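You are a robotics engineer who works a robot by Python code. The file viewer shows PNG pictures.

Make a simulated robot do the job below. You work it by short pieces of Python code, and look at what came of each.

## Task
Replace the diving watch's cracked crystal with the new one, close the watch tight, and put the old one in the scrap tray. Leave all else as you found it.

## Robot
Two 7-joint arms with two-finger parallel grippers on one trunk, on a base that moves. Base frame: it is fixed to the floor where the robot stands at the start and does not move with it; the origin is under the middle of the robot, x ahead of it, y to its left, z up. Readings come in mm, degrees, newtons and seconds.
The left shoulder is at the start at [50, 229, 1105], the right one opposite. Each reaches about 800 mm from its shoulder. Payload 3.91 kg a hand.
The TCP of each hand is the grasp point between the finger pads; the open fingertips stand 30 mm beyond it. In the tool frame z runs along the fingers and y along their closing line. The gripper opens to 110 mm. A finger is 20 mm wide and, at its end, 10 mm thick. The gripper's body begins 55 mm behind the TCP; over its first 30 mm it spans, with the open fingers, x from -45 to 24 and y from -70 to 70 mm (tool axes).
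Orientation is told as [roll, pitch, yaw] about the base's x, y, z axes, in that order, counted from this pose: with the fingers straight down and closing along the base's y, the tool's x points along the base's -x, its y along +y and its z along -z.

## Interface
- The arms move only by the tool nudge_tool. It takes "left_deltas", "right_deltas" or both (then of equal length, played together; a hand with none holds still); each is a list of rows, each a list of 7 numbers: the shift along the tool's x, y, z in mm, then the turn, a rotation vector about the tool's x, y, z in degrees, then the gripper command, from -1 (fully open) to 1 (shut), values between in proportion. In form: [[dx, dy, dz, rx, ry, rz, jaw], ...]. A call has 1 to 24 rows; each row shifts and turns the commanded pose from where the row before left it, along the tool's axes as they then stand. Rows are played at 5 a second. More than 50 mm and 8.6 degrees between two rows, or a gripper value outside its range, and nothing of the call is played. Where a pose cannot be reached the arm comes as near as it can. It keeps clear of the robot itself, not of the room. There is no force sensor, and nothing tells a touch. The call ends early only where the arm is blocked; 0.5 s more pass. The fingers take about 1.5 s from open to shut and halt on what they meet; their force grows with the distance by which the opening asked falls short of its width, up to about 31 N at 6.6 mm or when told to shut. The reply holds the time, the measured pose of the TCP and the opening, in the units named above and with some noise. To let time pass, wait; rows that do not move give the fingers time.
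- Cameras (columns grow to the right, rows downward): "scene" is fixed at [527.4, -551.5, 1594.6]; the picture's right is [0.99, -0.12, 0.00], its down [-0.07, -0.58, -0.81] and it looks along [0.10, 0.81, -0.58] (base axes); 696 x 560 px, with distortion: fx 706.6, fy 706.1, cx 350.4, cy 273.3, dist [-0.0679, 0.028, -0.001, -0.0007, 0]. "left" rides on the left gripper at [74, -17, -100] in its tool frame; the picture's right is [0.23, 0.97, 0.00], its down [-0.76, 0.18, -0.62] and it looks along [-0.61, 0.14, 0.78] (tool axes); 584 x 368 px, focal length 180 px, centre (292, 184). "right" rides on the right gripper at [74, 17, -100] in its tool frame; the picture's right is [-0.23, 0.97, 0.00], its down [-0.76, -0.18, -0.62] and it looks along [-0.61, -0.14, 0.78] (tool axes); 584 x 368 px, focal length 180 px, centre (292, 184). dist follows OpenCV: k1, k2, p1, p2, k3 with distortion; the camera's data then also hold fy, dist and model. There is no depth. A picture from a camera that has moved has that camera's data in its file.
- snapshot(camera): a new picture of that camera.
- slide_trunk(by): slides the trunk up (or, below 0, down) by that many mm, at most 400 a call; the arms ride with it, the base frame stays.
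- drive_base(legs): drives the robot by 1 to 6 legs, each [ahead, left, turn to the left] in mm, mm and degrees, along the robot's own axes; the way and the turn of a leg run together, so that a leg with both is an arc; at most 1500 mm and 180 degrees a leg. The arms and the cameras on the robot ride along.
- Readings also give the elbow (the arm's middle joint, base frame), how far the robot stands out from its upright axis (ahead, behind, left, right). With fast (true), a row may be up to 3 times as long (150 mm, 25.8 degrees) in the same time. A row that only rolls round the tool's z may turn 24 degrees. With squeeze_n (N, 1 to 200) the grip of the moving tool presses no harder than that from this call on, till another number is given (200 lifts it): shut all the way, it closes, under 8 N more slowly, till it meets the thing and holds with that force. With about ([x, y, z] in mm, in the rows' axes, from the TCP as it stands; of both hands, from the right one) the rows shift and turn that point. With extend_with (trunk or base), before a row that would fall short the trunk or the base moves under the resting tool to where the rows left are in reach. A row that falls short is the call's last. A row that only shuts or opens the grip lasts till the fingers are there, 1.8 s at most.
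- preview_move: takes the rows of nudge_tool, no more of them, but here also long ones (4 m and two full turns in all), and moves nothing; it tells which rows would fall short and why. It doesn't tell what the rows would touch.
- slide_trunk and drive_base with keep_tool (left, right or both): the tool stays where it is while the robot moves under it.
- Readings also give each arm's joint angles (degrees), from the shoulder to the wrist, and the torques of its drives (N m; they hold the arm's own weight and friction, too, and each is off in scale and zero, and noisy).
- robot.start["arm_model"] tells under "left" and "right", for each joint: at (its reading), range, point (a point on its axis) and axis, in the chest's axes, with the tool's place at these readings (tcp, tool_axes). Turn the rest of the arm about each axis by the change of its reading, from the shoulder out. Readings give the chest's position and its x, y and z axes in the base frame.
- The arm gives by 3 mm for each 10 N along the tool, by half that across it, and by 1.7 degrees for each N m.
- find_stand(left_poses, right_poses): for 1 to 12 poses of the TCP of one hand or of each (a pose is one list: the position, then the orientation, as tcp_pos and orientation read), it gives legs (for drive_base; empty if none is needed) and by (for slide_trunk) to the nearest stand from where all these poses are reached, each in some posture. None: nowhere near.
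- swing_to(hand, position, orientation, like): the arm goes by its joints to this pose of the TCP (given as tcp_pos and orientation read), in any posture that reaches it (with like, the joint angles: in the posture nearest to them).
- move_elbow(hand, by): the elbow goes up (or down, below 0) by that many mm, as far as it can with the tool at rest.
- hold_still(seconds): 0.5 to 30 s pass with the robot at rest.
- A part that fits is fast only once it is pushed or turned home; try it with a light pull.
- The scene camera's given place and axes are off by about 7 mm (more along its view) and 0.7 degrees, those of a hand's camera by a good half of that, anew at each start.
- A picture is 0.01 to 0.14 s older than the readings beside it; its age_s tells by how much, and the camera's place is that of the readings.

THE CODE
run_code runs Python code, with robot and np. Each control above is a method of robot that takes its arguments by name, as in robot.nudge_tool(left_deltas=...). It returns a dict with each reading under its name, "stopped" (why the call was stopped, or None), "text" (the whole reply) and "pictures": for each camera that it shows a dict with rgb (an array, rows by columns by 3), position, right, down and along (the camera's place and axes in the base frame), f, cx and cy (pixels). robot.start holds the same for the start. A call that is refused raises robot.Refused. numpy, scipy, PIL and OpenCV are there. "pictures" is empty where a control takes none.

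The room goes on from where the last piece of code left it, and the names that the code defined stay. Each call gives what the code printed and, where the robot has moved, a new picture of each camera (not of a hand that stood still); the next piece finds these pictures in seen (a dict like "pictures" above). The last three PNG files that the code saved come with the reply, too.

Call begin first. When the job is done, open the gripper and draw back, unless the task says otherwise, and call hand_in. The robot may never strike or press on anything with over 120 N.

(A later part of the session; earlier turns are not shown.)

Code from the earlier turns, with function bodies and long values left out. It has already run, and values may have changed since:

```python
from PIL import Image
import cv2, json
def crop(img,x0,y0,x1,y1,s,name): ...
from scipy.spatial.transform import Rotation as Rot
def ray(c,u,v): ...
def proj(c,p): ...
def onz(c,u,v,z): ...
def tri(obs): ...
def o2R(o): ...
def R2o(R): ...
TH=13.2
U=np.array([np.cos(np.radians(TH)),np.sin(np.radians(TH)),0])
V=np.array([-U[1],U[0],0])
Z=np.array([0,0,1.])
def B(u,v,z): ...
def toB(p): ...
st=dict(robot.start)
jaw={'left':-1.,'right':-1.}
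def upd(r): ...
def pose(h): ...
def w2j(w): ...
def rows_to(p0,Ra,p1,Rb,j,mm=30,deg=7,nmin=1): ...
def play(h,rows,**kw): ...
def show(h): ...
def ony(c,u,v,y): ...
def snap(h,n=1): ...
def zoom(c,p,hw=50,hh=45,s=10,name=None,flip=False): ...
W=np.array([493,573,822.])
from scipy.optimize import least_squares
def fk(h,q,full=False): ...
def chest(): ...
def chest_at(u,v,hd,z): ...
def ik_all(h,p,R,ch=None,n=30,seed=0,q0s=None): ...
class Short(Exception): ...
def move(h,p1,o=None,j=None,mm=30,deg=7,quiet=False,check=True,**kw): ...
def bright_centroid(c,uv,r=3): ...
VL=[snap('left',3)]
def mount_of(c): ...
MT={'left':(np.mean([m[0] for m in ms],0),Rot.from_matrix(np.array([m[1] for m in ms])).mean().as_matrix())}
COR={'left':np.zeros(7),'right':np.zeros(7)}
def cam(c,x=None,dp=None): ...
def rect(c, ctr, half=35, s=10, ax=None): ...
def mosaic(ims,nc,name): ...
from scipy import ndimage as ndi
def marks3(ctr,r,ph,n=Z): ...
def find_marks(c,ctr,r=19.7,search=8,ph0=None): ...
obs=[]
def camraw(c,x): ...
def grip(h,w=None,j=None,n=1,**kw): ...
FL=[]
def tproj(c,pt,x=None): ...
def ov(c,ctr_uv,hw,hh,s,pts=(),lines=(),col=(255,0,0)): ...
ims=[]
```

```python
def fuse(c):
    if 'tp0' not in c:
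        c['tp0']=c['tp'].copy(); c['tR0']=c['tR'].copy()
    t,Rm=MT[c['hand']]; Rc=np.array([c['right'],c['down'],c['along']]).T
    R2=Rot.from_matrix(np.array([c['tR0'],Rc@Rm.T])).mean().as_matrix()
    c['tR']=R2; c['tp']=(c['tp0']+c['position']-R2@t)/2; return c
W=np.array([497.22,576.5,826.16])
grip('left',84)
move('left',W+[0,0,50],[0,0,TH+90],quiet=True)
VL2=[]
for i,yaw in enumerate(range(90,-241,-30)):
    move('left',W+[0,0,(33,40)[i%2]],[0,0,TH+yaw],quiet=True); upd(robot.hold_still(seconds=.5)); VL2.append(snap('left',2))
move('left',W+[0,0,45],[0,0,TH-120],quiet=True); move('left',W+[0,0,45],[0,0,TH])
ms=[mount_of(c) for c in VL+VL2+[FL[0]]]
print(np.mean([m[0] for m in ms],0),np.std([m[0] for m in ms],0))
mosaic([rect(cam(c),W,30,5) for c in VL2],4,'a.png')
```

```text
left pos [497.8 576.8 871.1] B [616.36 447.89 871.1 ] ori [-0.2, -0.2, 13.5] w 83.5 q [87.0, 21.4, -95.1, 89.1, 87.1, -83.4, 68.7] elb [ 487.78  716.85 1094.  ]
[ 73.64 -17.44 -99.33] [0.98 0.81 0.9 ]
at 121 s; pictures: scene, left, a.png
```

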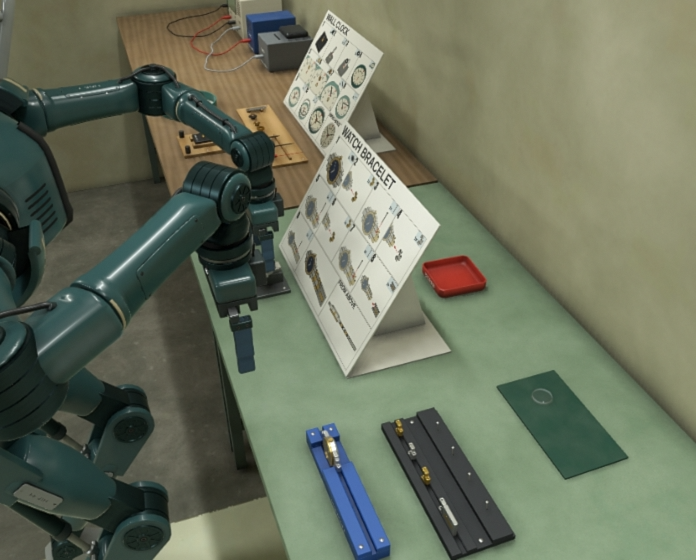

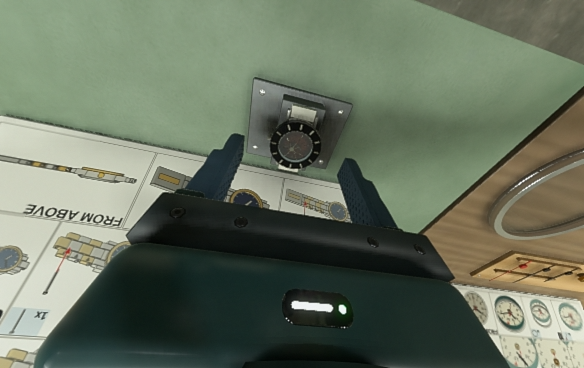

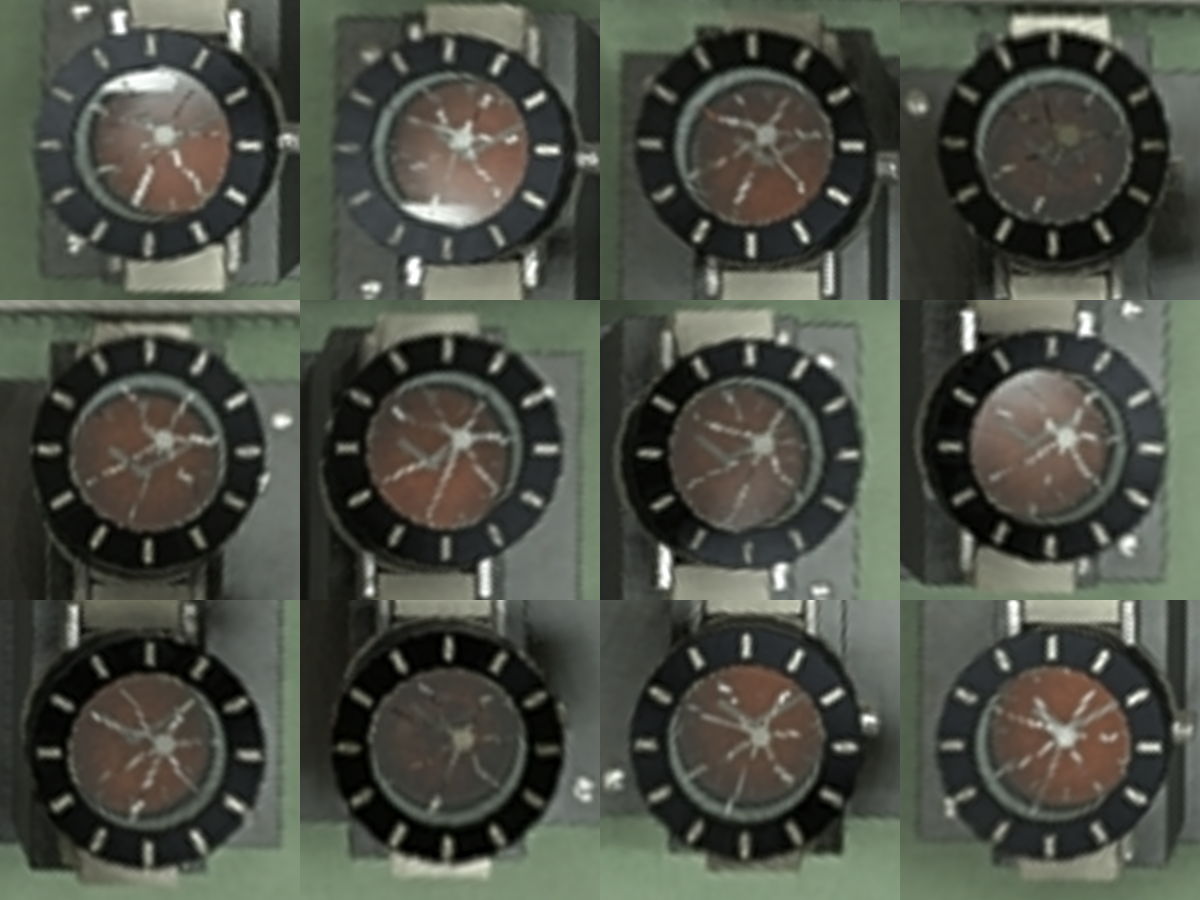

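```python
ALL=VL[:9]+VL2+[FL[0]]
ms=[mount_of(c) for c in VL+VL2+[FL[0]]]
MT['left']=(np.mean([m[0] for m in ms],0),Rot.from_matrix(np.array([m[1] for m in ms])).mean().as_matrix())
for c in ALL+FL[1:]+[VL[9]]: fuse(c)
obs=[find_marks(c,W,r=20,search=3,ph0=-.6)[0] for c in ALL]
def edge_pts(c,p0,p1,n,inward,rng=3.):
    # p0,p1: image points; returns sub-pixel edge points (max gradient, dark towards 'inward')
    g=c['img'].mean(2); d=(p1-p0)/np.linalg.norm(p1-p0); nr=np.array([-d[1],d[0]]); nr*=np.sign(nr@(inward-p0)); out=[]
    for t in np.linspace(0,1,n):
        p=p0+(p1-p0)*t; s=np.arange(-rng,rng+.01,.1)
        I=np.mean([ndi.map_coordinates(g,[(p+k*d)[1]+s*nr[1],(p+k*d)[0]+s*nr[0]],order=1) for k in(-1,0,1)],0)
        G=np.clip(-np.gradient(I),0,None); G=np.clip(G-.3*G.max(),0,None); out.append(p+nr*(G@s)/G.sum())
    return np.array(out)
def finger_edges(F):
    E=[]
    for c,sgs in F:
      for sg in sgs:
        w=c['w']/2*sg; ins=tproj(c,[0,w+4*sg,20])
        for a,b,n,kind in (([10,w+2*sg,30],[10,w+6*sg,30],2,0),([7,w,30],[-7,w,30],4,1),([-10,w,26],[-10,w,16],3,1)):
            pts=edge_pts(c,tproj(c,a),tproj(c,b),n,ins); E.append((c,np.array(a,float),np.array(b,float),pts,ins,kind,sg))
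    return E
EL=finger_edges([(FL[0],(-1,1)),(FL[1],(-1,1)),(FL[2],(1,))])
def edge_res(E,x,bias,inset):
    out=[]
    for c,a,b,pts,ins,kind,sg in E:
        off=np.array([0,inset*sg,0]); A,Bb=tproj(c,a+off,x),tproj(c,b+off,x); d=(Bb-A)/np.linalg.norm(Bb-A); nr=np.array([-d[1],d[0]]); nr*=np.sign(nr@(ins-A))
        out.append((pts-A)@nr-bias)
    return np.concatenate(out)
def ba(h,views,obs,E,r0=None,verbose=True):
    n=len(views)
    def res(y):
        x=np.r_[y[:6],0]; dp=y[13:].reshape(n,3)
        r=[(proj(cam(c,x,np.r_[d,0,0,0]),marks3(y[6:9],y[9],y[10]))-o).ravel()/.2 for c,o,d in zip(views,obs,dp)]
        r+=[dp.ravel()/.45,y[:3]/4,y[3:6]/.5,[y[11]/.3,y[12]/.5]]
        if E: r.append(edge_res(E,x,y[11],y[12])/.3)
        if r0: r.append([(y[9]-r0)/.02])
        return np.concatenate(r)
    s=least_squares(res,np.r_[COR[h][:6],W,20,0,0,0,np.zeros(3*n)],loss='soft_l1',f_scale=2)
    sd=np.sqrt(np.diag(np.linalg.inv(s.jac.T@s.jac)))
    if verbose: print('x',s.x[:6],'W',s.x[6:9],'r,ph,bias,inset',s.x[9:13],'\nsd',sd[:13],'dp sd',s.x[13:].reshape(n,3).std(0),'pix',s.fun[:24*n].std()*.2)
    return s
s0=ba('left',ALL,obs,None); s1=ba('left',ALL,obs,EL)
print(edge_res(EL,np.r_[s1.x[:6],0],*s1.x[11:13]))
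```

```text
x [ 0.97 -1.49 -2.16 -0.4   0.03 -0.23] W [497.37 576.38 825.96] r,ph,bias,inset [19.76 -0.41 -0.   -0.  ] 
sd [0.75 0.54 1.47 0.11 0.2  0.24 0.12 0.11 1.07 0.18 0.3  0.3  0.5 ] dp sd [0.31 0.3  0.24] pix 0.12679429381081408
x [ 1.25 -1.92 -3.74 -0.39  0.15 -0.33] W [497.38 576.38 826.76] r,ph,bias,inset [19.87 -0.26  0.62  0.01] 
sd [0.39 0.35 0.53 0.11 0.12 0.07 0.11 0.11 0.32 0.08 0.09 0.16 0.23] dp sd [0.32 0.3  0.24] pix 0.12720077778871844
[ 0.14 -0.07 -0.02 -0.08  0.04  0.23  0.07  0.29  0.14  0.13 -0.02 -0.05 -0.1  -0.03 -0.02  0.04 -0.01  0.06  0.22 -0.2  -0.22 -0.03 -0.22 -0.14 -0.2   0.2
 -0.19  0.25 -0.13 -0.07 -0.07 -0.08 -0.05  0.05  0.03  0.04  0.19 -0.1   0.    0.04  0.01  0.04  0.15  0.18  0.07]
at 121 s; pictures: none, as the robot has not moved
```

```python
COR['left']=np.r_[s1.x[:6],0]; W=s1.x[6:9].copy(); RM=s1.x[9]; PH0=s1.x[10]
def circ(ctr,r,a0=0,a1=360,n=73): 
    a=np.radians(np.linspace(a0,a1,n)); return np.asarray(ctr)+r*(np.cos(a)[:,None]*U+np.sin(a)[:,None]*V)
def sideview(c,ctr,half=(32,16),s=18,grid=True):
    # rectify on the upright plane through ctr that faces the camera
    d=ctr-c['position']; d[2]=0; d/=np.linalg.norm(d); rt=np.cross(d,Z)
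    gx=(np.arange(int(2*half[0]*s))+.5)/s-half[0]; gz=half[1]-(np.arange(int(2*half[1]*s))+.5)/s
    Pw=ctr+gx[None,:,None]*rt+gz[:,None,None]*Z
    uv=proj(c,Pw.reshape(-1,3)).reshape(len(gz),len(gx),2).astype(np.float32)
    im=cv2.remap(c['rgb'],uv[...,0],uv[...,1],cv2.INTER_CUBIC)
    if grid:
        for z in range(int(np.ceil(ctr[2]-half[1])),int(ctr[2]+half[1])+1):
            y=int((half[1]-(z-ctr[2]))*s); L=30 if z%5==0 else 12
            cv2.line(im,(0,y),(L,y),(255,255,0),1); cv2.line(im,(im.shape[1]-L,y),(im.shape[1],y),(255,255,0),1)
            if z%5==0: cv2.putText(im,str(z),(34,y+5),0,.5,(255,255,0),1)
        for x in range(-int(half[0]),int(half[0])+1):
            X=int((x+half[0])*s); cv2.line(im,(X,0),(X,20 if x%5==0 else 8),(255,255,0),1)
            if x%5==0: cv2.putText(im,str(x),(X-10,36),0,.45,(255,255,0),1)
    return im
cc=cam(VL[9]); print(toB(cc['position']))
Image.fromarray(sideview(cc,W-[0,0,8],(34,20))).save('a.png')
Image.fromarray(ov(cc,proj(cc,W-[0,0,6]),42,28,15,lines=[proj(cc,circ(W,23)),proj(cc,circ(W-[0,0,7.5],23,85,275))],pts=proj(cc,marks3(W,RM,PH0)))[::-1,::-1].copy()).save('b.png')
cc=cam(VL2[1]);
Image.fromarray(ov(cc,proj(cc,W-[0,0,3]),42,36,14,lines=[proj(cc,circ(W,23)),proj(cc,circ(W,16)),proj(cc,circ(W-[0,0,7.5],23,150,330))],pts=proj(cc,marks3(W,RM,PH0)))[::-1,::-1].copy()).save('c.png')
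```

```text
[466.37 425.8  848.46]
at 121 s; pictures: a.png, b.png, c.png
```

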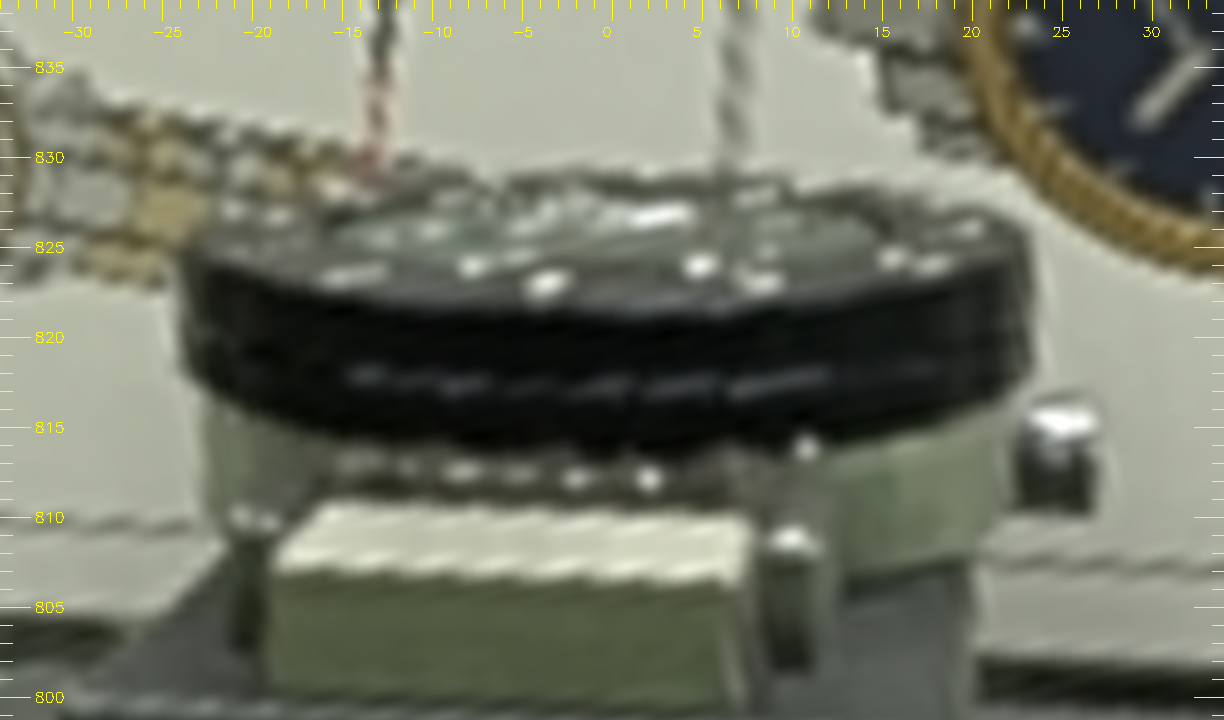

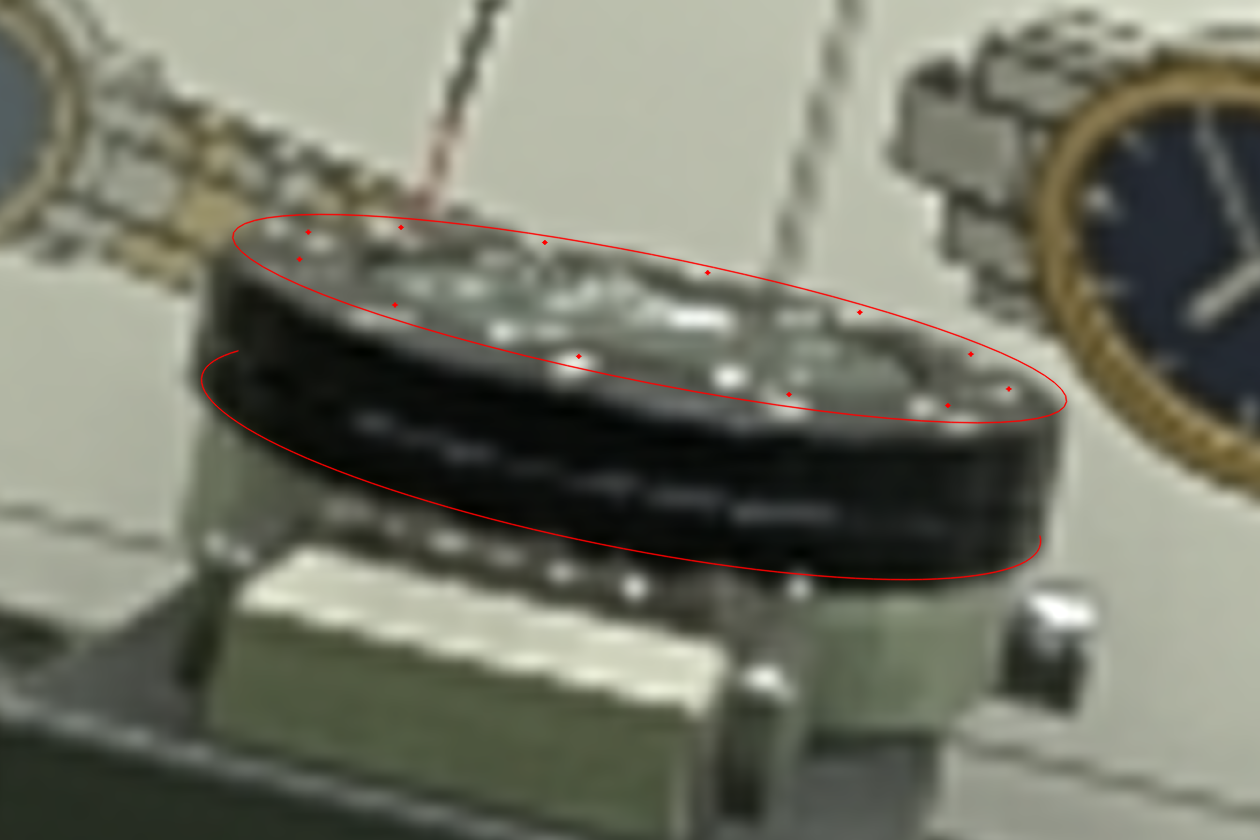

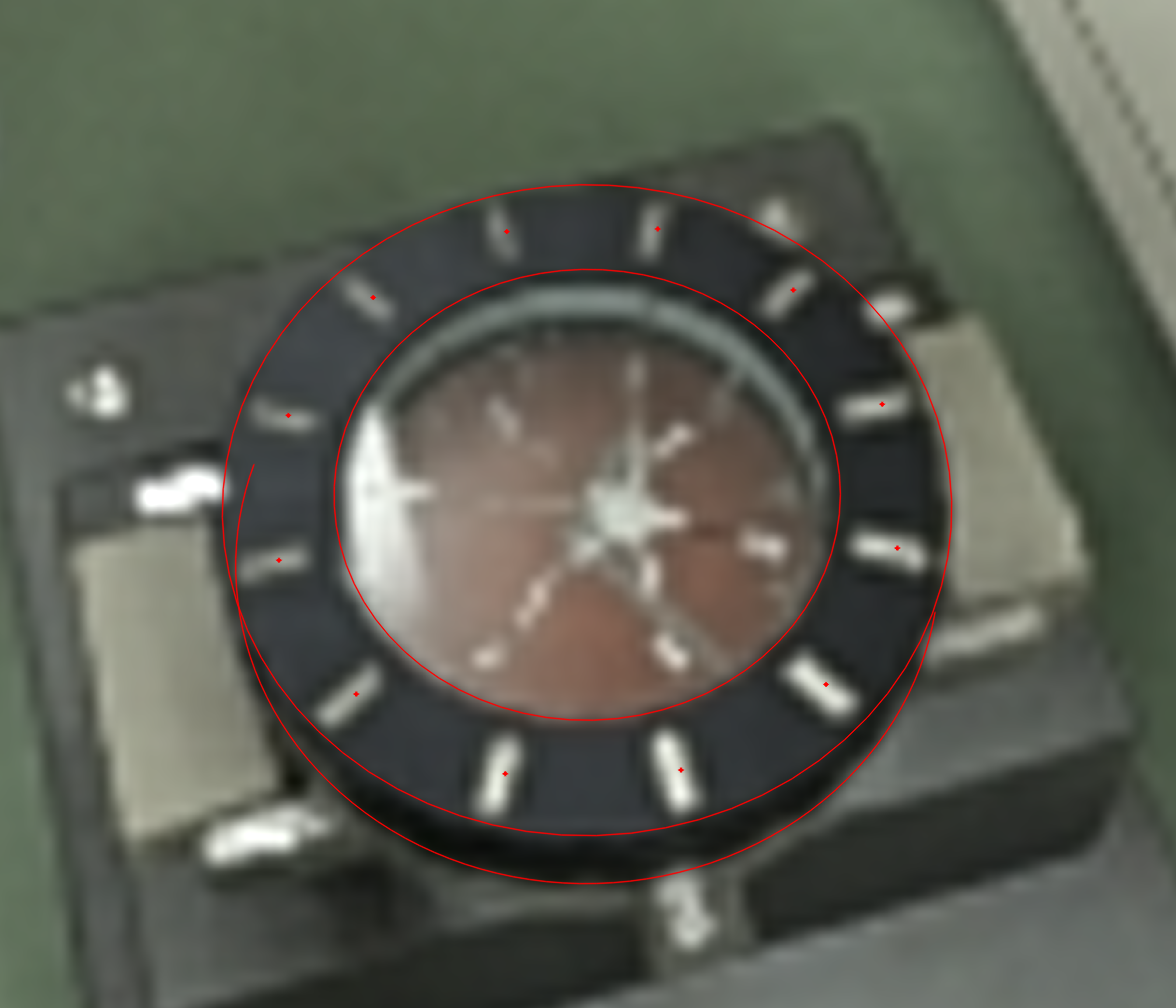

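```python
def look(h,n=2,wait=.5):
    if wait: upd(robot.hold_still(seconds=wait))
    return fuse(snap(h,n))
def bezel_fit(c,ctr,ph0=None,search=3,use=None):
    uv,ph,d,sc=find_marks(c,ctr,r=RM,search=search,ph0=ph0); cc=cam(c)
    idx=np.arange(12) if use is None else use
    s=least_squares(lambda y:(proj(cc,marks3(y[:3],RM,y[3]))-uv)[idx].ravel(),np.r_[ctr+d,ph],loss='cauchy',f_scale=.25)
    return s.x[:3],s.x[3],np.median(np.abs(s.fun))
def intool(c,p): return c['tR'].T@(p-c['tp'])
def step(h,d=(0,0,0),rv=(0,0,0),n=None,mm=10,deg=7,**kw):
    # relative move, d and rv in base axes
    p,R=pose(h); Rb=Rot.from_rotvec(rv,degrees=True).as_matrix()@R
    r=play(h,rows_to(p,R,p+np.array(d,float),Rb,jaw[h],mm,deg,nmin=n or 1),**kw)
    if r.get('stopped'): raise Short(r['text'])
    return r
def level(h):
    p,R=pose(h); return np.degrees(np.cross(R[:,2],-Z))
move('left',W+[0,0,45],[0,0,TH-115],quiet=True); move('left',W+[0,0,40],[0,0,TH-230])
grip('left',64)
for zt_ in (36,30,24.5,24.5):
    c=look('left'); b,ph,e=bezel_fit(c,W,PH0); d=b+[0,0,zt_]-c['tp']; print('bezel in tool',intool(c,b),ph,e,'d',d,st['left_orientation'])
    step('left',d,level('left'),n=2)
c=look('left'); b,ph,e=bezel_fit(c,W,PH0); print('bezel in tool',intool(c,b),ph,e,st['left_orientation'],c['tp']-W)
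zoom(cam(c),W,60,45,9,'a.png',True)
```

```text
left pos [499.4 576.1 868. ] B [617.76 446.84 868.  ] ori [-0.1, -0.2, 143.4] w 83.5 q [88.3, 20.9, -97.4, 88.8, 88.4, -82.1, -161.5] elb [ 488.9   713.31 1101.  ]
bezel in tool [-1.46  0.57 41.32] -0.22699254793083373 0.05470578558930583 d [-1.5   0.57 -5.32] [-0.1, -0.2, 143.3]
bezel in tool [-0.07 -0.22 36.04] -0.13491653772956758 0.02282747728202139 d [ 0.08  0.02 -6.04] [0.3, 0.2, 143.5]
bezel in tool [ 0.54  0.45 29.47] -0.1840499424778028 0.029739551032264444 d [ 0.2  -0.55 -4.97] [-0.2, -0.1, 143.4]
bezel in tool [ 0.05 -0.28 25.05] -0.2597751640784064 0.040469023518284075 d [ 0.21  0.3  -0.54] [-0.2, -0.1, 143.3]
bezel in tool [ 0.12 -0.14 24.11] -0.1768256538587239 0.02502115694350948 [0.3, 0.2, 143.5] [-0.37 -0.39 23.9 ]
at 135 s; pictures: scene, left, a.png
```

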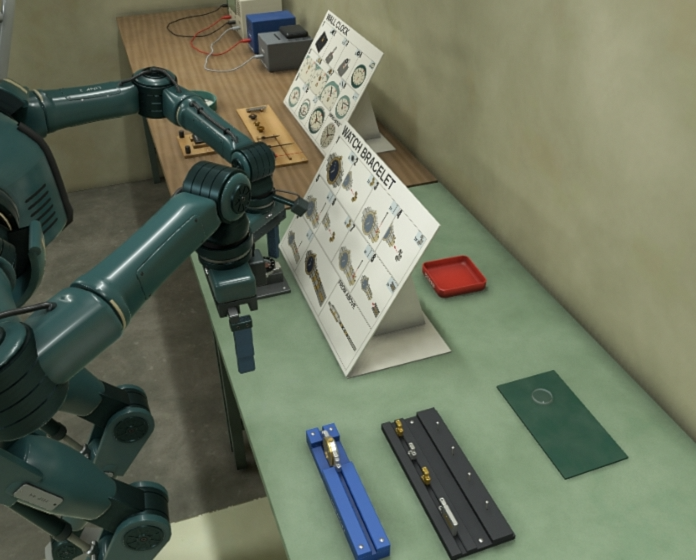

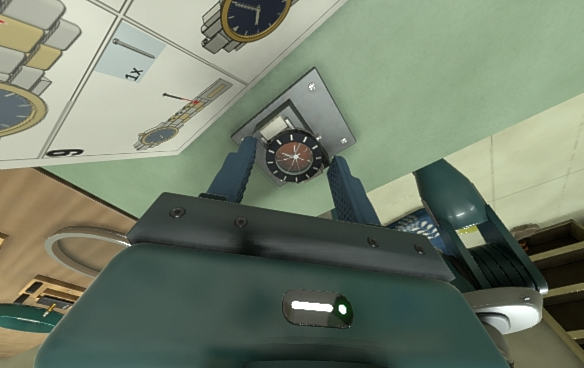

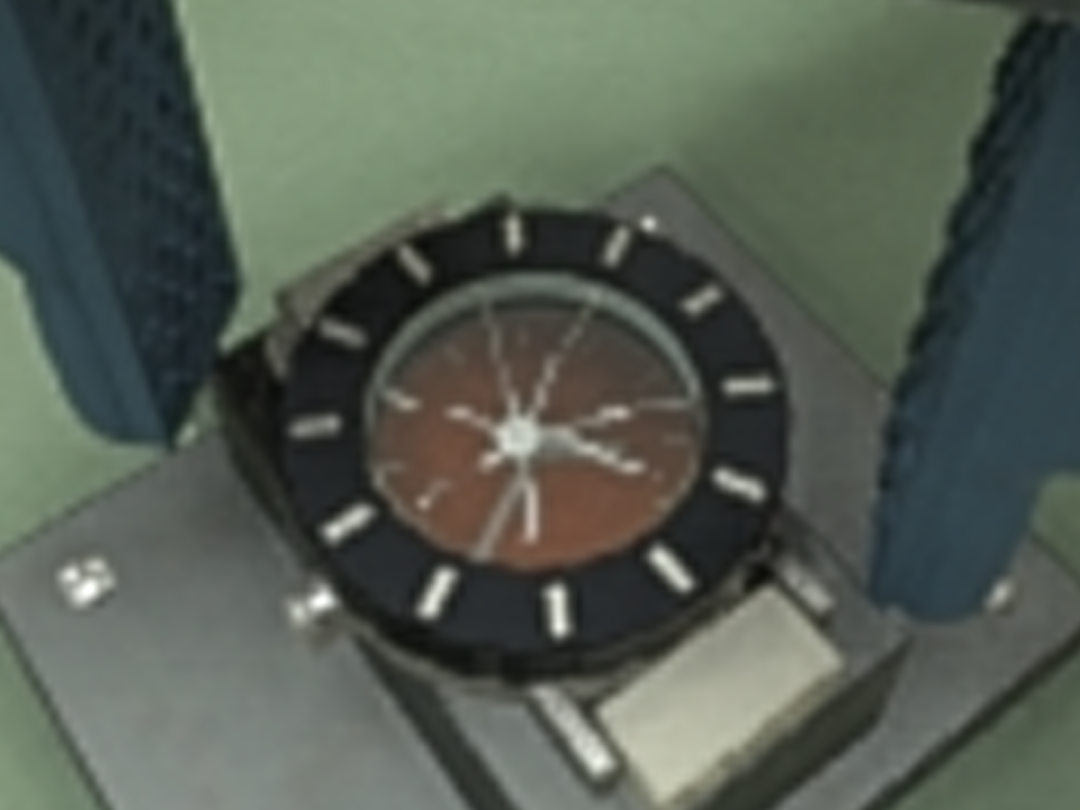

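```python
pre=c
grip('left',j=1,squeeze_n=200)
c=look('left'); g0=c; b,ph,e=bezel_fit(c,W,PH0); print('w',st['left_width'],'bezel in tool',intool(c,b),ph,e,st['left_orientation'],c['tp']-W, st['left_joint torques'])
def roll(h,deg,dz=0,per=6,**kw):
    # deg>0: anticlockwise seen from above (tool z points down); dz>0: up
    n=int(max(1,np.ceil(abs(deg)/per)))
    r=play(h,[[0,0,-dz/n,0,0,-deg/n,jaw[h]]]*n,**kw)
    if r.get('stopped'): raise Short(r['text'])
    return r
LOG=[]
def rep(h='left',ctr=None):
    c=look(h); b,ph,e=bezel_fit(c,W if ctr is None else ctr); LOG.append(c)
    print('yaw %.1f'%((R2o(c['tR'])[2]-TH+250)%360-250),'rp',R2o(c['tR'])[:2],'w',st[h+'_width'],'in tool',intool(c,b),'bezel-W',toB(b-W),'ph %.1f e %.2f'%(ph,e),'tq7',st[h+'_joint torques'][6],'q7',st[h+'_joint angles'][6]); return c
for d in (6,14,20):
    roll('left',d,per=4); c=rep()
mosaic([rect(cam(x),W,40,6) for x in (g0,c)],2,'a.png')
```

```text
w 46.2 bezel in tool [ 0.17 -0.1  24.04] -0.15956315509250824 0.03216642888914123 [0.4, 0.2, 143.5] [-0.45 -0.53 23.91] [13.88, 1.48, 6.4, 0.94, -0.01, 0.06, -0.02]
yaw -224.2 rp [0.28 0.17] w 46.2 in tool [ 0.16 -0.13 24.07] bezel-W [-0.61 -0.74 -0.46] ph 5.4 e 0.01 tq7 0.22 q7 -156.2
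yaw -210.0 rp [0.16 0.12] w 46.2 in tool [ 0.03 -0.1  24.26] bezel-W [-0.69 -0.7  -0.39] ph 19.6 e 0.02 tq7 0.05 q7 -141.9
yaw -189.6 rp [0.23 0.1 ] w 46.2 in tool [-0.07 -0.09 24.44] bezel-W [-1.   -0.71 -0.69] ph 10.0 e 0.02 tq7 -0.02 q7 -121.5
at 141 s; pictures: scene, left, a.png
```

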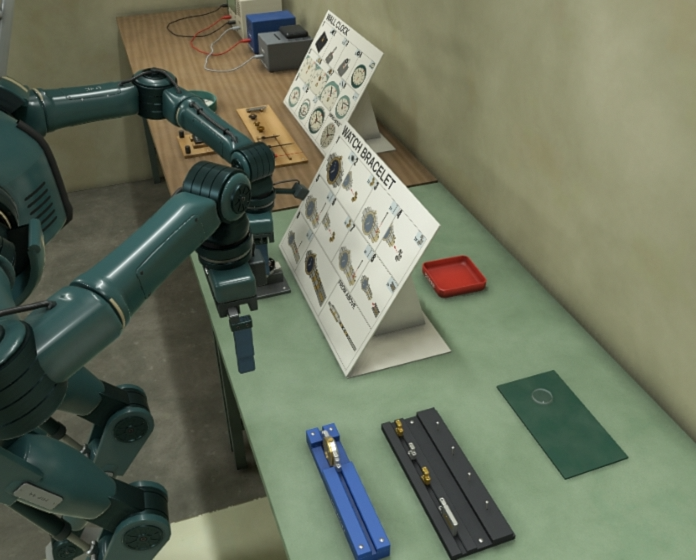

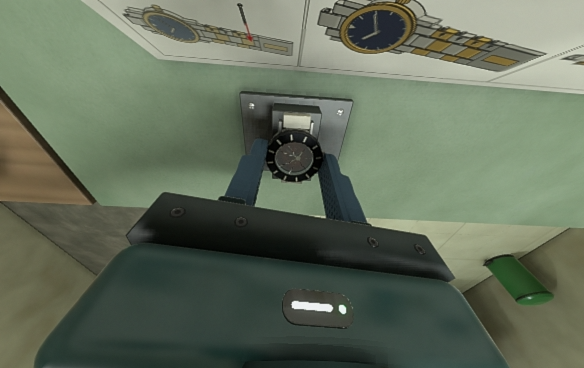

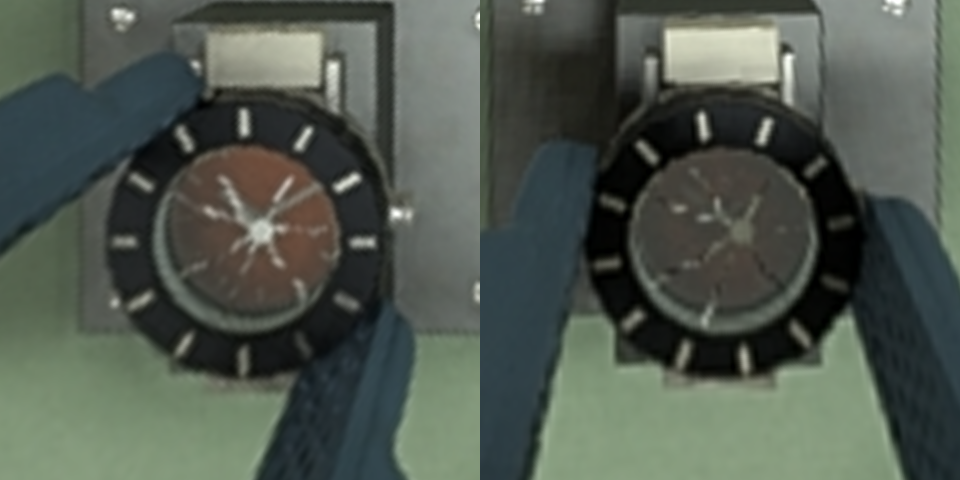

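```python
for i in range(6):
    roll('left',45,dz=.2); c=rep()
mosaic([rect(cam(x),W,40,5) for x in LOG[-6:]],3,'a.png')
```

```text
yaw -144.9 rp [0.19 0.03] w 46.2 in tool [ 0.01 -0.12 24.26] bezel-W [ 0.21 -0.27 -0.22] ph 24.7 e 0.03 tq7 -0.08 q7 -76.6
yaw -99.9 rp [ 0.15 -0.18] w 46.2 in tool [ 0.29 -0.21 23.76] bezel-W [ 0.28 -0.36  0.71] ph 9.8 e 0.04 tq7 -0.06 q7 -31.7
yaw -54.9 rp [ 0.11 -0.26] w 46.2 in tool [ 0.32 -0.21 23.76] bezel-W [ 0.   -0.3   0.95] ph 24.8 e 0.03 tq7 -0.07 q7 13.3
yaw -10.1 rp [-0.36 -0.12] w 46.2 in tool [ 0.12 -0.14 24.17] bezel-W [ 0.37 -0.81  0.78] ph 9.7 e 0.06 tq7 -0.05 q7 57.8
yaw 34.9 rp [-0.01 -0.01] w 46.2 in tool [ 0.17 -0.12 24.02] bezel-W [-0.22 -0.84  0.61] ph 24.6 e 0.03 tq7 -0.05 q7 103.0
yaw 80.0 rp [ 0.02 -0.  ] w 46.2 in tool [ 0.45 -0.16 23.52] bezel-W [-0.74 -1.05  1.16] ph 9.8 e 0.04 tq7 -0.07 q7 147.8
at 155 s; pictures: scene, left, a.png
```

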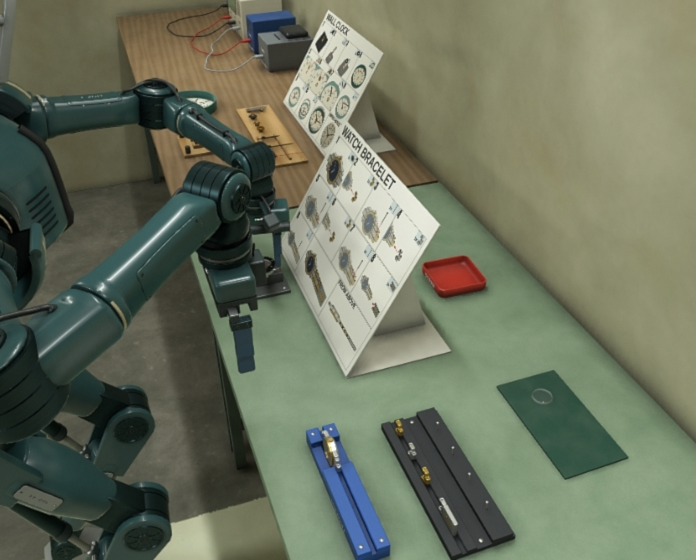

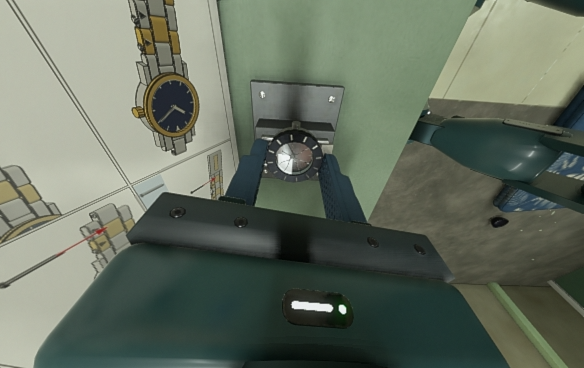

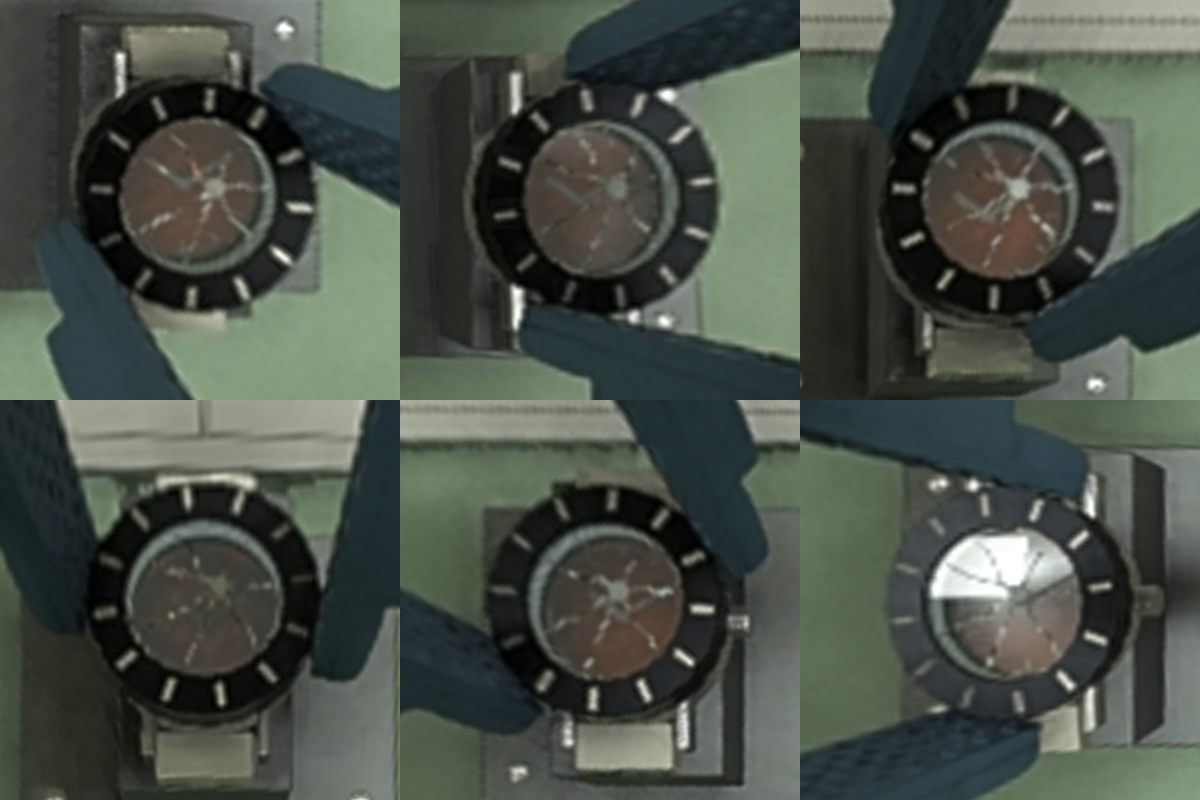

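```python
ZT=784.
CP0=B(676,0,784); _d=B(148,0,263); CN=np.cross(V,_d); CN/=np.linalg.norm(CN)
def gmask(c):
    # pixels that do not show the hand
    m=np.full(c['rgb'].shape[:2],255,np.uint8); w=c['w']/2
    for sg in(-1,1):
        P8=[[x,sg*y,z] for x in(-13,13) for (y,z) in((w-3,34),(w+13,34),(w+26,-55),(w-3,-55))]
        cv2.fillConvexPoly(m,cv2.convexHull(tproj(c,P8).astype(np.int32)),0)
    poly=[(155,183),(425,222),(470,270),(530,368),(20,368),(50,290),(105,215),(125,180)] if c['hand']=='left' else [(470,190),(145,230),(105,295),(50,368),(584,368),(500,250),(485,200)]
    cv2.fillPoly(m,[np.array(poly,np.int32)],0); return m
def depth_pts(c,uv):
    cc=cam(c); out=[];ok=[]
    for u,v in uv:
        o,d=ray(cc,u,v); good=False
        t=((CP0-o)@CN)/(d@CN); p=o+d*t; b=toB(p)
        if t>0 and 790<b[2]<1035 and 150<b[1]<545: good=True
        elif d[2]<0:
            p=o+d*(790-o[2])/d[2]; b=toB(p-W)
            q=o+d*(812-o[2])/d[2]; bq=toB(q-W); q2=toB(o+d*(827-o[2])/d[2]-W); q3=toB(o+d*(800-o[2])/d[2]-W)
            good=abs(b[0])<44 and abs(b[1])<52 and not(abs(b[1])<22) and not(abs(bq[1])<28 and abs(bq[0])<40) and not(abs(q3[1])<22 and abs(q3[0])<40) and np.hypot(*q2[:2])>27
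        out.append(p);ok.append(good)
    return np.array(out),np.array(ok)
def relmove(c0,c1,verbose=False):
    a=cv2.cvtColor(c0['rgb'],cv2.COLOR_RGB2GRAY);b=cv2.cvtColor(c1['rgb'],cv2.COLOR_RGB2GRAY)
    b=np.clip(b*(a.mean()/b.mean()),0,255).astype(np.uint8)
    m=cv2.erode(gmask(c0)&gmask(c1),np.ones((9,9),np.uint8))
    uv=cv2.goodFeaturesToTrack(a,400,.01,4,mask=m).reshape(-1,2); X,ok=depth_pts(c0,uv); uv,X=uv[ok],X[ok]
    g=proj(cam(c1),X).astype(np.float32)
    uv1,s,_=cv2.calcOpticalFlowPyrLK(a,b,uv,g.copy(),winSize=(11,11),maxLevel=1,flags=cv2.OPTFLOW_USE_INITIAL_FLOW); s=s.ravel()>0
    f=lambda y:np.r_[(proj(cam(c1,None,y),X[s])-uv1[s]).ravel()/.15,y[:3]/1.,y[3:]/.3]
    so=least_squares(f,np.zeros(6),loss='cauchy')
    tp=c1['tp']+so.x[:3]; R=Rot.from_rotvec(so.x[3:],degrees=True).as_matrix()@c1['tR']
    dtip=tp+R[:,2]*27-c0['tp']-c0['tR'][:,2]*27
    if verbose: print('  n',s.sum(),'res',np.median(np.abs(so.fun))*.15)
    return toB(dtip),toB(Rot.from_matrix(R@c0['tR'].T).as_rotvec(degrees=True))
c0=c
for i in range(2):
    step('left',[0,0,1.2]); c=rep(); print(relmove(c0,c,True),st['left_joint torques'])
```

```text
yaw 79.9 rp [0.1  0.09] w 46.2 in tool [ 0.45 -0.15 23.55] bezel-W [-0.35 -0.32  1.88] ph 9.6 e 0.04 tq7 -0.02 q7 147.5
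  n 163 res 0.04373359473169103
(array([ 0.57, -0.01,  0.21]), array([-0.03,  0.09, -0.1 ])) [14.8, 0.76, 7.54, 1.46, -0.08, 0.48, -0.02]
yaw 79.8 rp [0.19 0.03] w 46.2 in tool [ 0.48 -0.14 23.47] bezel-W [ 0.08 -0.91  1.66] ph 9.5 e 0.05 tq7 0.0 q7 147.4
  n 163 res 0.049627356385343546
(array([ 0.62, -0.03,  1.17]), array([-0.03,  0.26, -0.1 ])) [15.47, 0.84, 7.8, 0.92, -0.36, 0.52, 0.0]
at 157 s; pictures: scene
```

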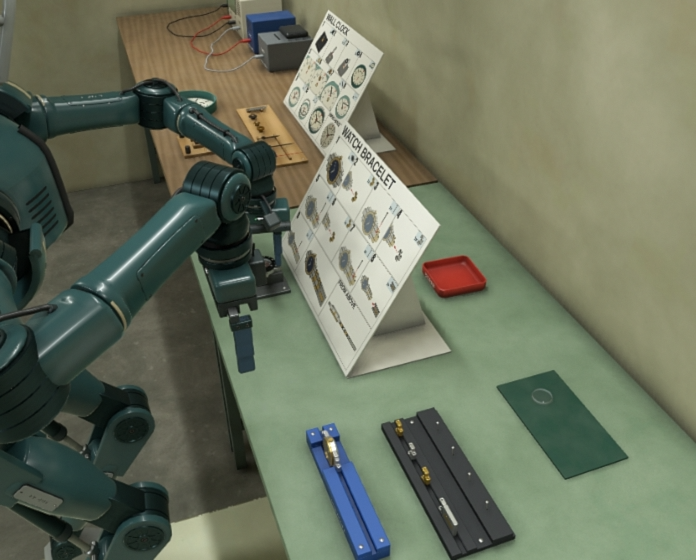

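```python
for i in range(2):
    step('left',[0,0,1.2]); c=rep(); print(relmove(c0,c,True),st['left_joint torques'])
mosaic([zoom(cam(x),W,40,40,8,None,True) for x in (c0,c)],2,'a.png')
```

```text
yaw 79.8 rp [0.29 0.06] w 46.2 in tool [ 0.46 -0.13 23.51] bezel-W [ 0.6  -1.07  3.07] ph 9.5 e 0.04 tq7 -0.03 q7 147.4
  n 162 res 0.054395673337324986
(array([ 0.65, -0.01,  2.61]), array([-0.05,  0.27, -0.13])) [15.57, 1.26, 7.94, 1.03, -0.36, 0.52, -0.03]
yaw 79.9 rp [-0.04  0.19] w 46.2 in tool [ 0.39 -0.14 23.62] bezel-W [ 0.24 -0.36  4.78] ph 9.6 e 0.04 tq7 0.0 q7 147.6
  n 162 res 0.08254564339716808
(array([ 0.57, -0.  ,  4.21]), array([-0.14,  0.05, -0.08])) [14.62, 0.93, 7.06, 1.2, -0.12, 0.18, 0.0]
at 159 s; pictures: scene, left, a.png
```

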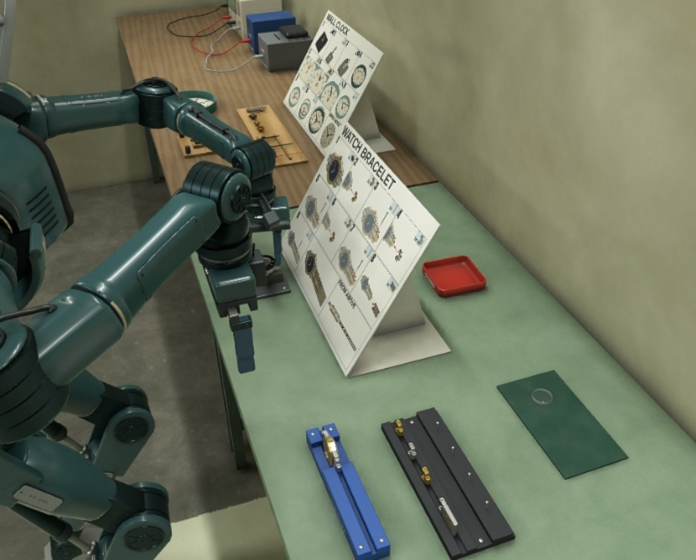

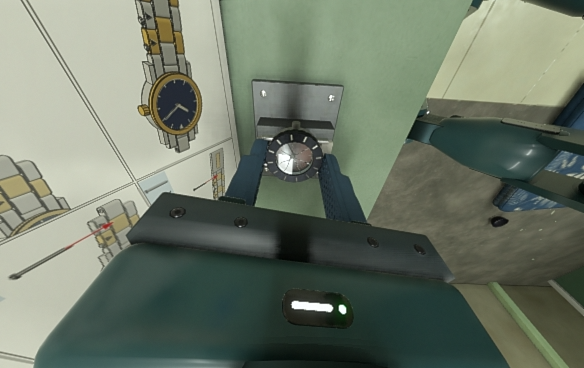

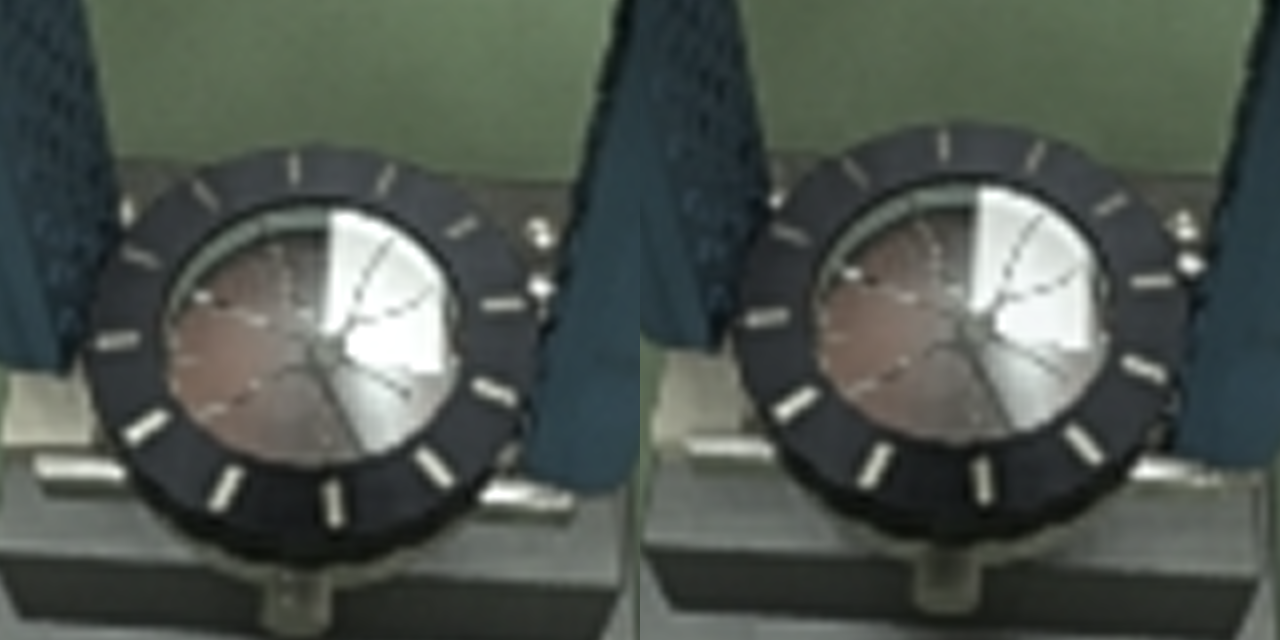

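```python
ims=[ov(x,(297,130),56,60,6) for x in (c0,c)]
d=np.clip(128+2*(ims[1].astype(int)-ims[0]),0,255).astype(np.uint8)
mosaic(ims+[d],3,'a.png')
a=cv2.cvtColor(c0['rgb'],cv2.COLOR_RGB2GRAY);b=cv2.cvtColor(c['rgb'],cv2.COLOR_RGB2GRAY)
pts=np.array([[262,95],[331,98],[252,80],[342,85],[296,124],[268,138],[325,142],[258,126],[334,131],[293,133]],np.float32)
p1,s,_=cv2.calcOpticalFlowPyrLK(a,b,pts,None,winSize=(7,7),maxLevel=1)
for p,q,z in zip(pts,p1,[790,790,790,790,816,816,816,808,808,827]):
    X=onz(cam(c0),*p,z); cc=cam(c0); cc2=dict(cc); cc2['position']=cc['position']+B(.57,0,4.2); print(p,q-p,'static would be',proj(cc2,X)-p)
```

```text
[262.  95.] [ 1.18 -1.43] static would be [ 1.31 -1.14]
[331.  98.] [-0.14 -1.06] static would be [-0.16 -1.2 ]
[252.  80.] [ 1.25 -0.46] static would be [ 1.59 -0.86]
[342.  85.] [-0.1  -0.89] static would be [-0.41 -0.96]
[296. 124.] [-0.57 -0.06] static would be [ 0.63 -1.9 ]
[268. 138.] [ 0.38 -0.1 ] static would be [ 1.21 -2.11]
[325. 142.] [-0.43 -0.09] static would be [-0.04 -2.16]
[258. 126.] [ 1.34 -1.63] static would be [ 1.41 -1.82]
[334. 131.] [-0.2  -1.88] static would be [-0.23 -1.9 ]
[293. 133.] [0.03 0.17] static would be [ 0.73 -2.21]
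at 159 s; pictures: none, as the robot has not moved
```

```python
for i in range(4):
    step('left',[0,0,-1.2]); c=rep(); print(relmove(c0,c),st['left_joint torques'])
b=cv2.cvtColor(c['rgb'],cv2.COLOR_RGB2GRAY)
p1,s,_=cv2.calcOpticalFlowPyrLK(a,b,pts,None,winSize=(7,7),maxLevel=1); print((p1-pts).T)
```

```text
yaw 79.9 rp [-0.07  0.13] w 46.2 in tool [ 0.41 -0.14 23.61] bezel-W [ 0.17 -0.38  4.52] ph 9.6 e 0.03 tq7 -0.06 q7 147.6
(array([0.56, 0.02, 3.89]), array([-0.12, -0.01, -0.09])) [13.69, 1.74, 6.71, 1.26, 0.02, 0.15, -0.06]
yaw 79.8 rp [0.1  0.07] w 46.2 in tool [ 0.46 -0.13 23.52] bezel-W [ 0.63 -0.57  3.17] ph 9.6 e 0.04 tq7 -0.03 q7 147.4
(array([ 0.6 , -0.02,  2.5 ]), array([-0.04,  0.15, -0.1 ])) [14.24, 1.06, 6.68, 0.99, -0.4, 0.5, -0.03]
yaw 79.9 rp [-0.   0.1] w 46.2 in tool [ 0.44 -0.15 23.54] bezel-W [ 0.21 -0.51  2.42] ph 9.7 e 0.03 tq7 0.0 q7 147.6
(array([ 0.52, -0.03,  1.13]), array([-0.1 , -0.  , -0.06])) [13.93, 1.46, 6.75, 1.23, -0.01, 0.13, 0.0]
yaw 79.9 rp [-0.05  0.1 ] w 46.2 in tool [ 0.46 -0.15 23.54] bezel-W [-0.26 -0.39  0.82] ph 9.6 e 0.04 tq7 0.0 q7 147.6
(array([ 0.53,  0.13, -0.06]), array([-0.14, -0.02, -0.12])) [13.79, 0.99, 6.4, 1.27, 0.08, 0.16, 0.0]
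[[ 0.67  0.66  0.65  0.33 -0.22  0.17  0.23  0.63  0.39 -0.  ]
 [-0.07 -0.18  0.12 -0.21 -0.11  0.01 -0.08 -0.04 -0.27 -0.02]]
at 163 s; pictures: scene, left
```

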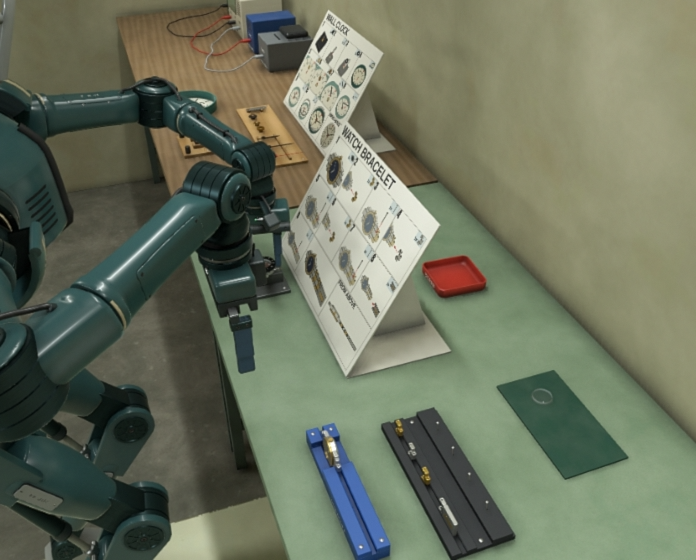

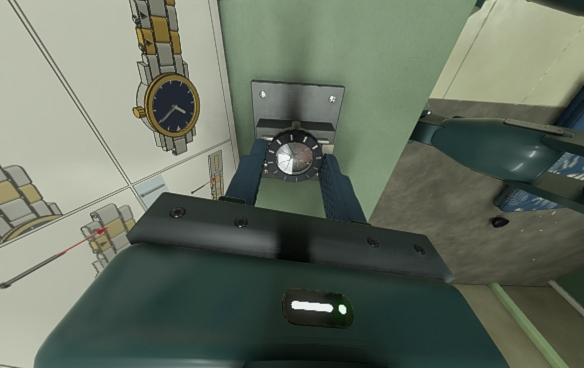

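```python
for i in range(2):
    step('left',[0,0,-.7]); c=rep(); print(relmove(c0,c),st['left_joint torques'])
```

```text
yaw 79.9 rp [-0.03  0.09] w 46.2 in tool [ 0.44 -0.15 23.57] bezel-W [-0.25 -0.42  0.75] ph 9.6 e 0.03 tq7 -0.02 q7 147.5
(array([ 0.54,  0.09, -0.12]), array([-0.12,  0.01, -0.12])) [12.84, 1.27, 5.6, 1.21, 0.11, 0.14, -0.02]
yaw 79.9 rp [0.04 0.09] w 46.2 in tool [ 0.42 -0.14 23.6 ] bezel-W [-0.33 -0.38  0.62] ph 9.6 e 0.04 tq7 0.01 q7 147.5
(array([ 0.54,  0.08, -0.16]), array([-0.11,  0.03, -0.13])) [11.98, 0.95, 5.11, 1.45, 0.05, 0.17, 0.01]
at 165 s; pictures: scene
```

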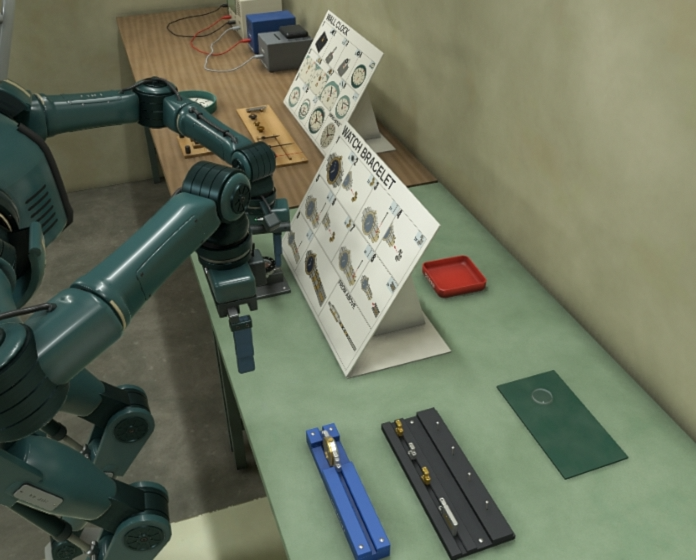

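```python
step('left',[0,0,1.2]); grip('left',64); step('left',[0,0,10])
roll('left',-310,per=16)
def centre_on_bezel(zs=(30,24.3,24.3)):
    for zt_ in zs:
        c=look('left'); b,ph,e=bezel_fit(c,W+[0,0,1]); d=b+[0,0,zt_]-c['tp']; print('bezel in tool',intool(c,b),'b-W',toB(b-W),round(ph,1),round(e,2),st['left_orientation'])
        step('left',d,n=2)
    return rep()
c=centre_on_bezel(); print(st['left_joint torques'])
zoom(cam(c),W,60,45,9,'a.png',True)
```

```text
bezel in tool [ 0.2  -0.19 33.83] b-W [-0.05 -0.72  0.72] 9.4 0.07 [0.2, 0.2, 143.2]
bezel in tool [ 0.4  -0.16 29.07] b-W [-0.17 -0.35  0.6 ] 9.4 0.04 [0.1, 0.2, 143.2]
bezel in tool [ 0.22 -0.12 24.98] b-W [ 0.41 -0.64  0.39] 9.4 0.05 [0.1, 0.2, 143.2]
yaw -229.9 rp [0.1  0.24] w 63.5 in tool [-0.85 -0.14 24.6 ] bezel-W [-0.47  0.3   0.73] ph 9.4 e 0.03 tq7 -0.05 q7 -161.8
[13.4, 1.32, 6.32, 1.17, 0.03, 0.08, -0.05]
at 175 s; pictures: scene, left, a.png
```

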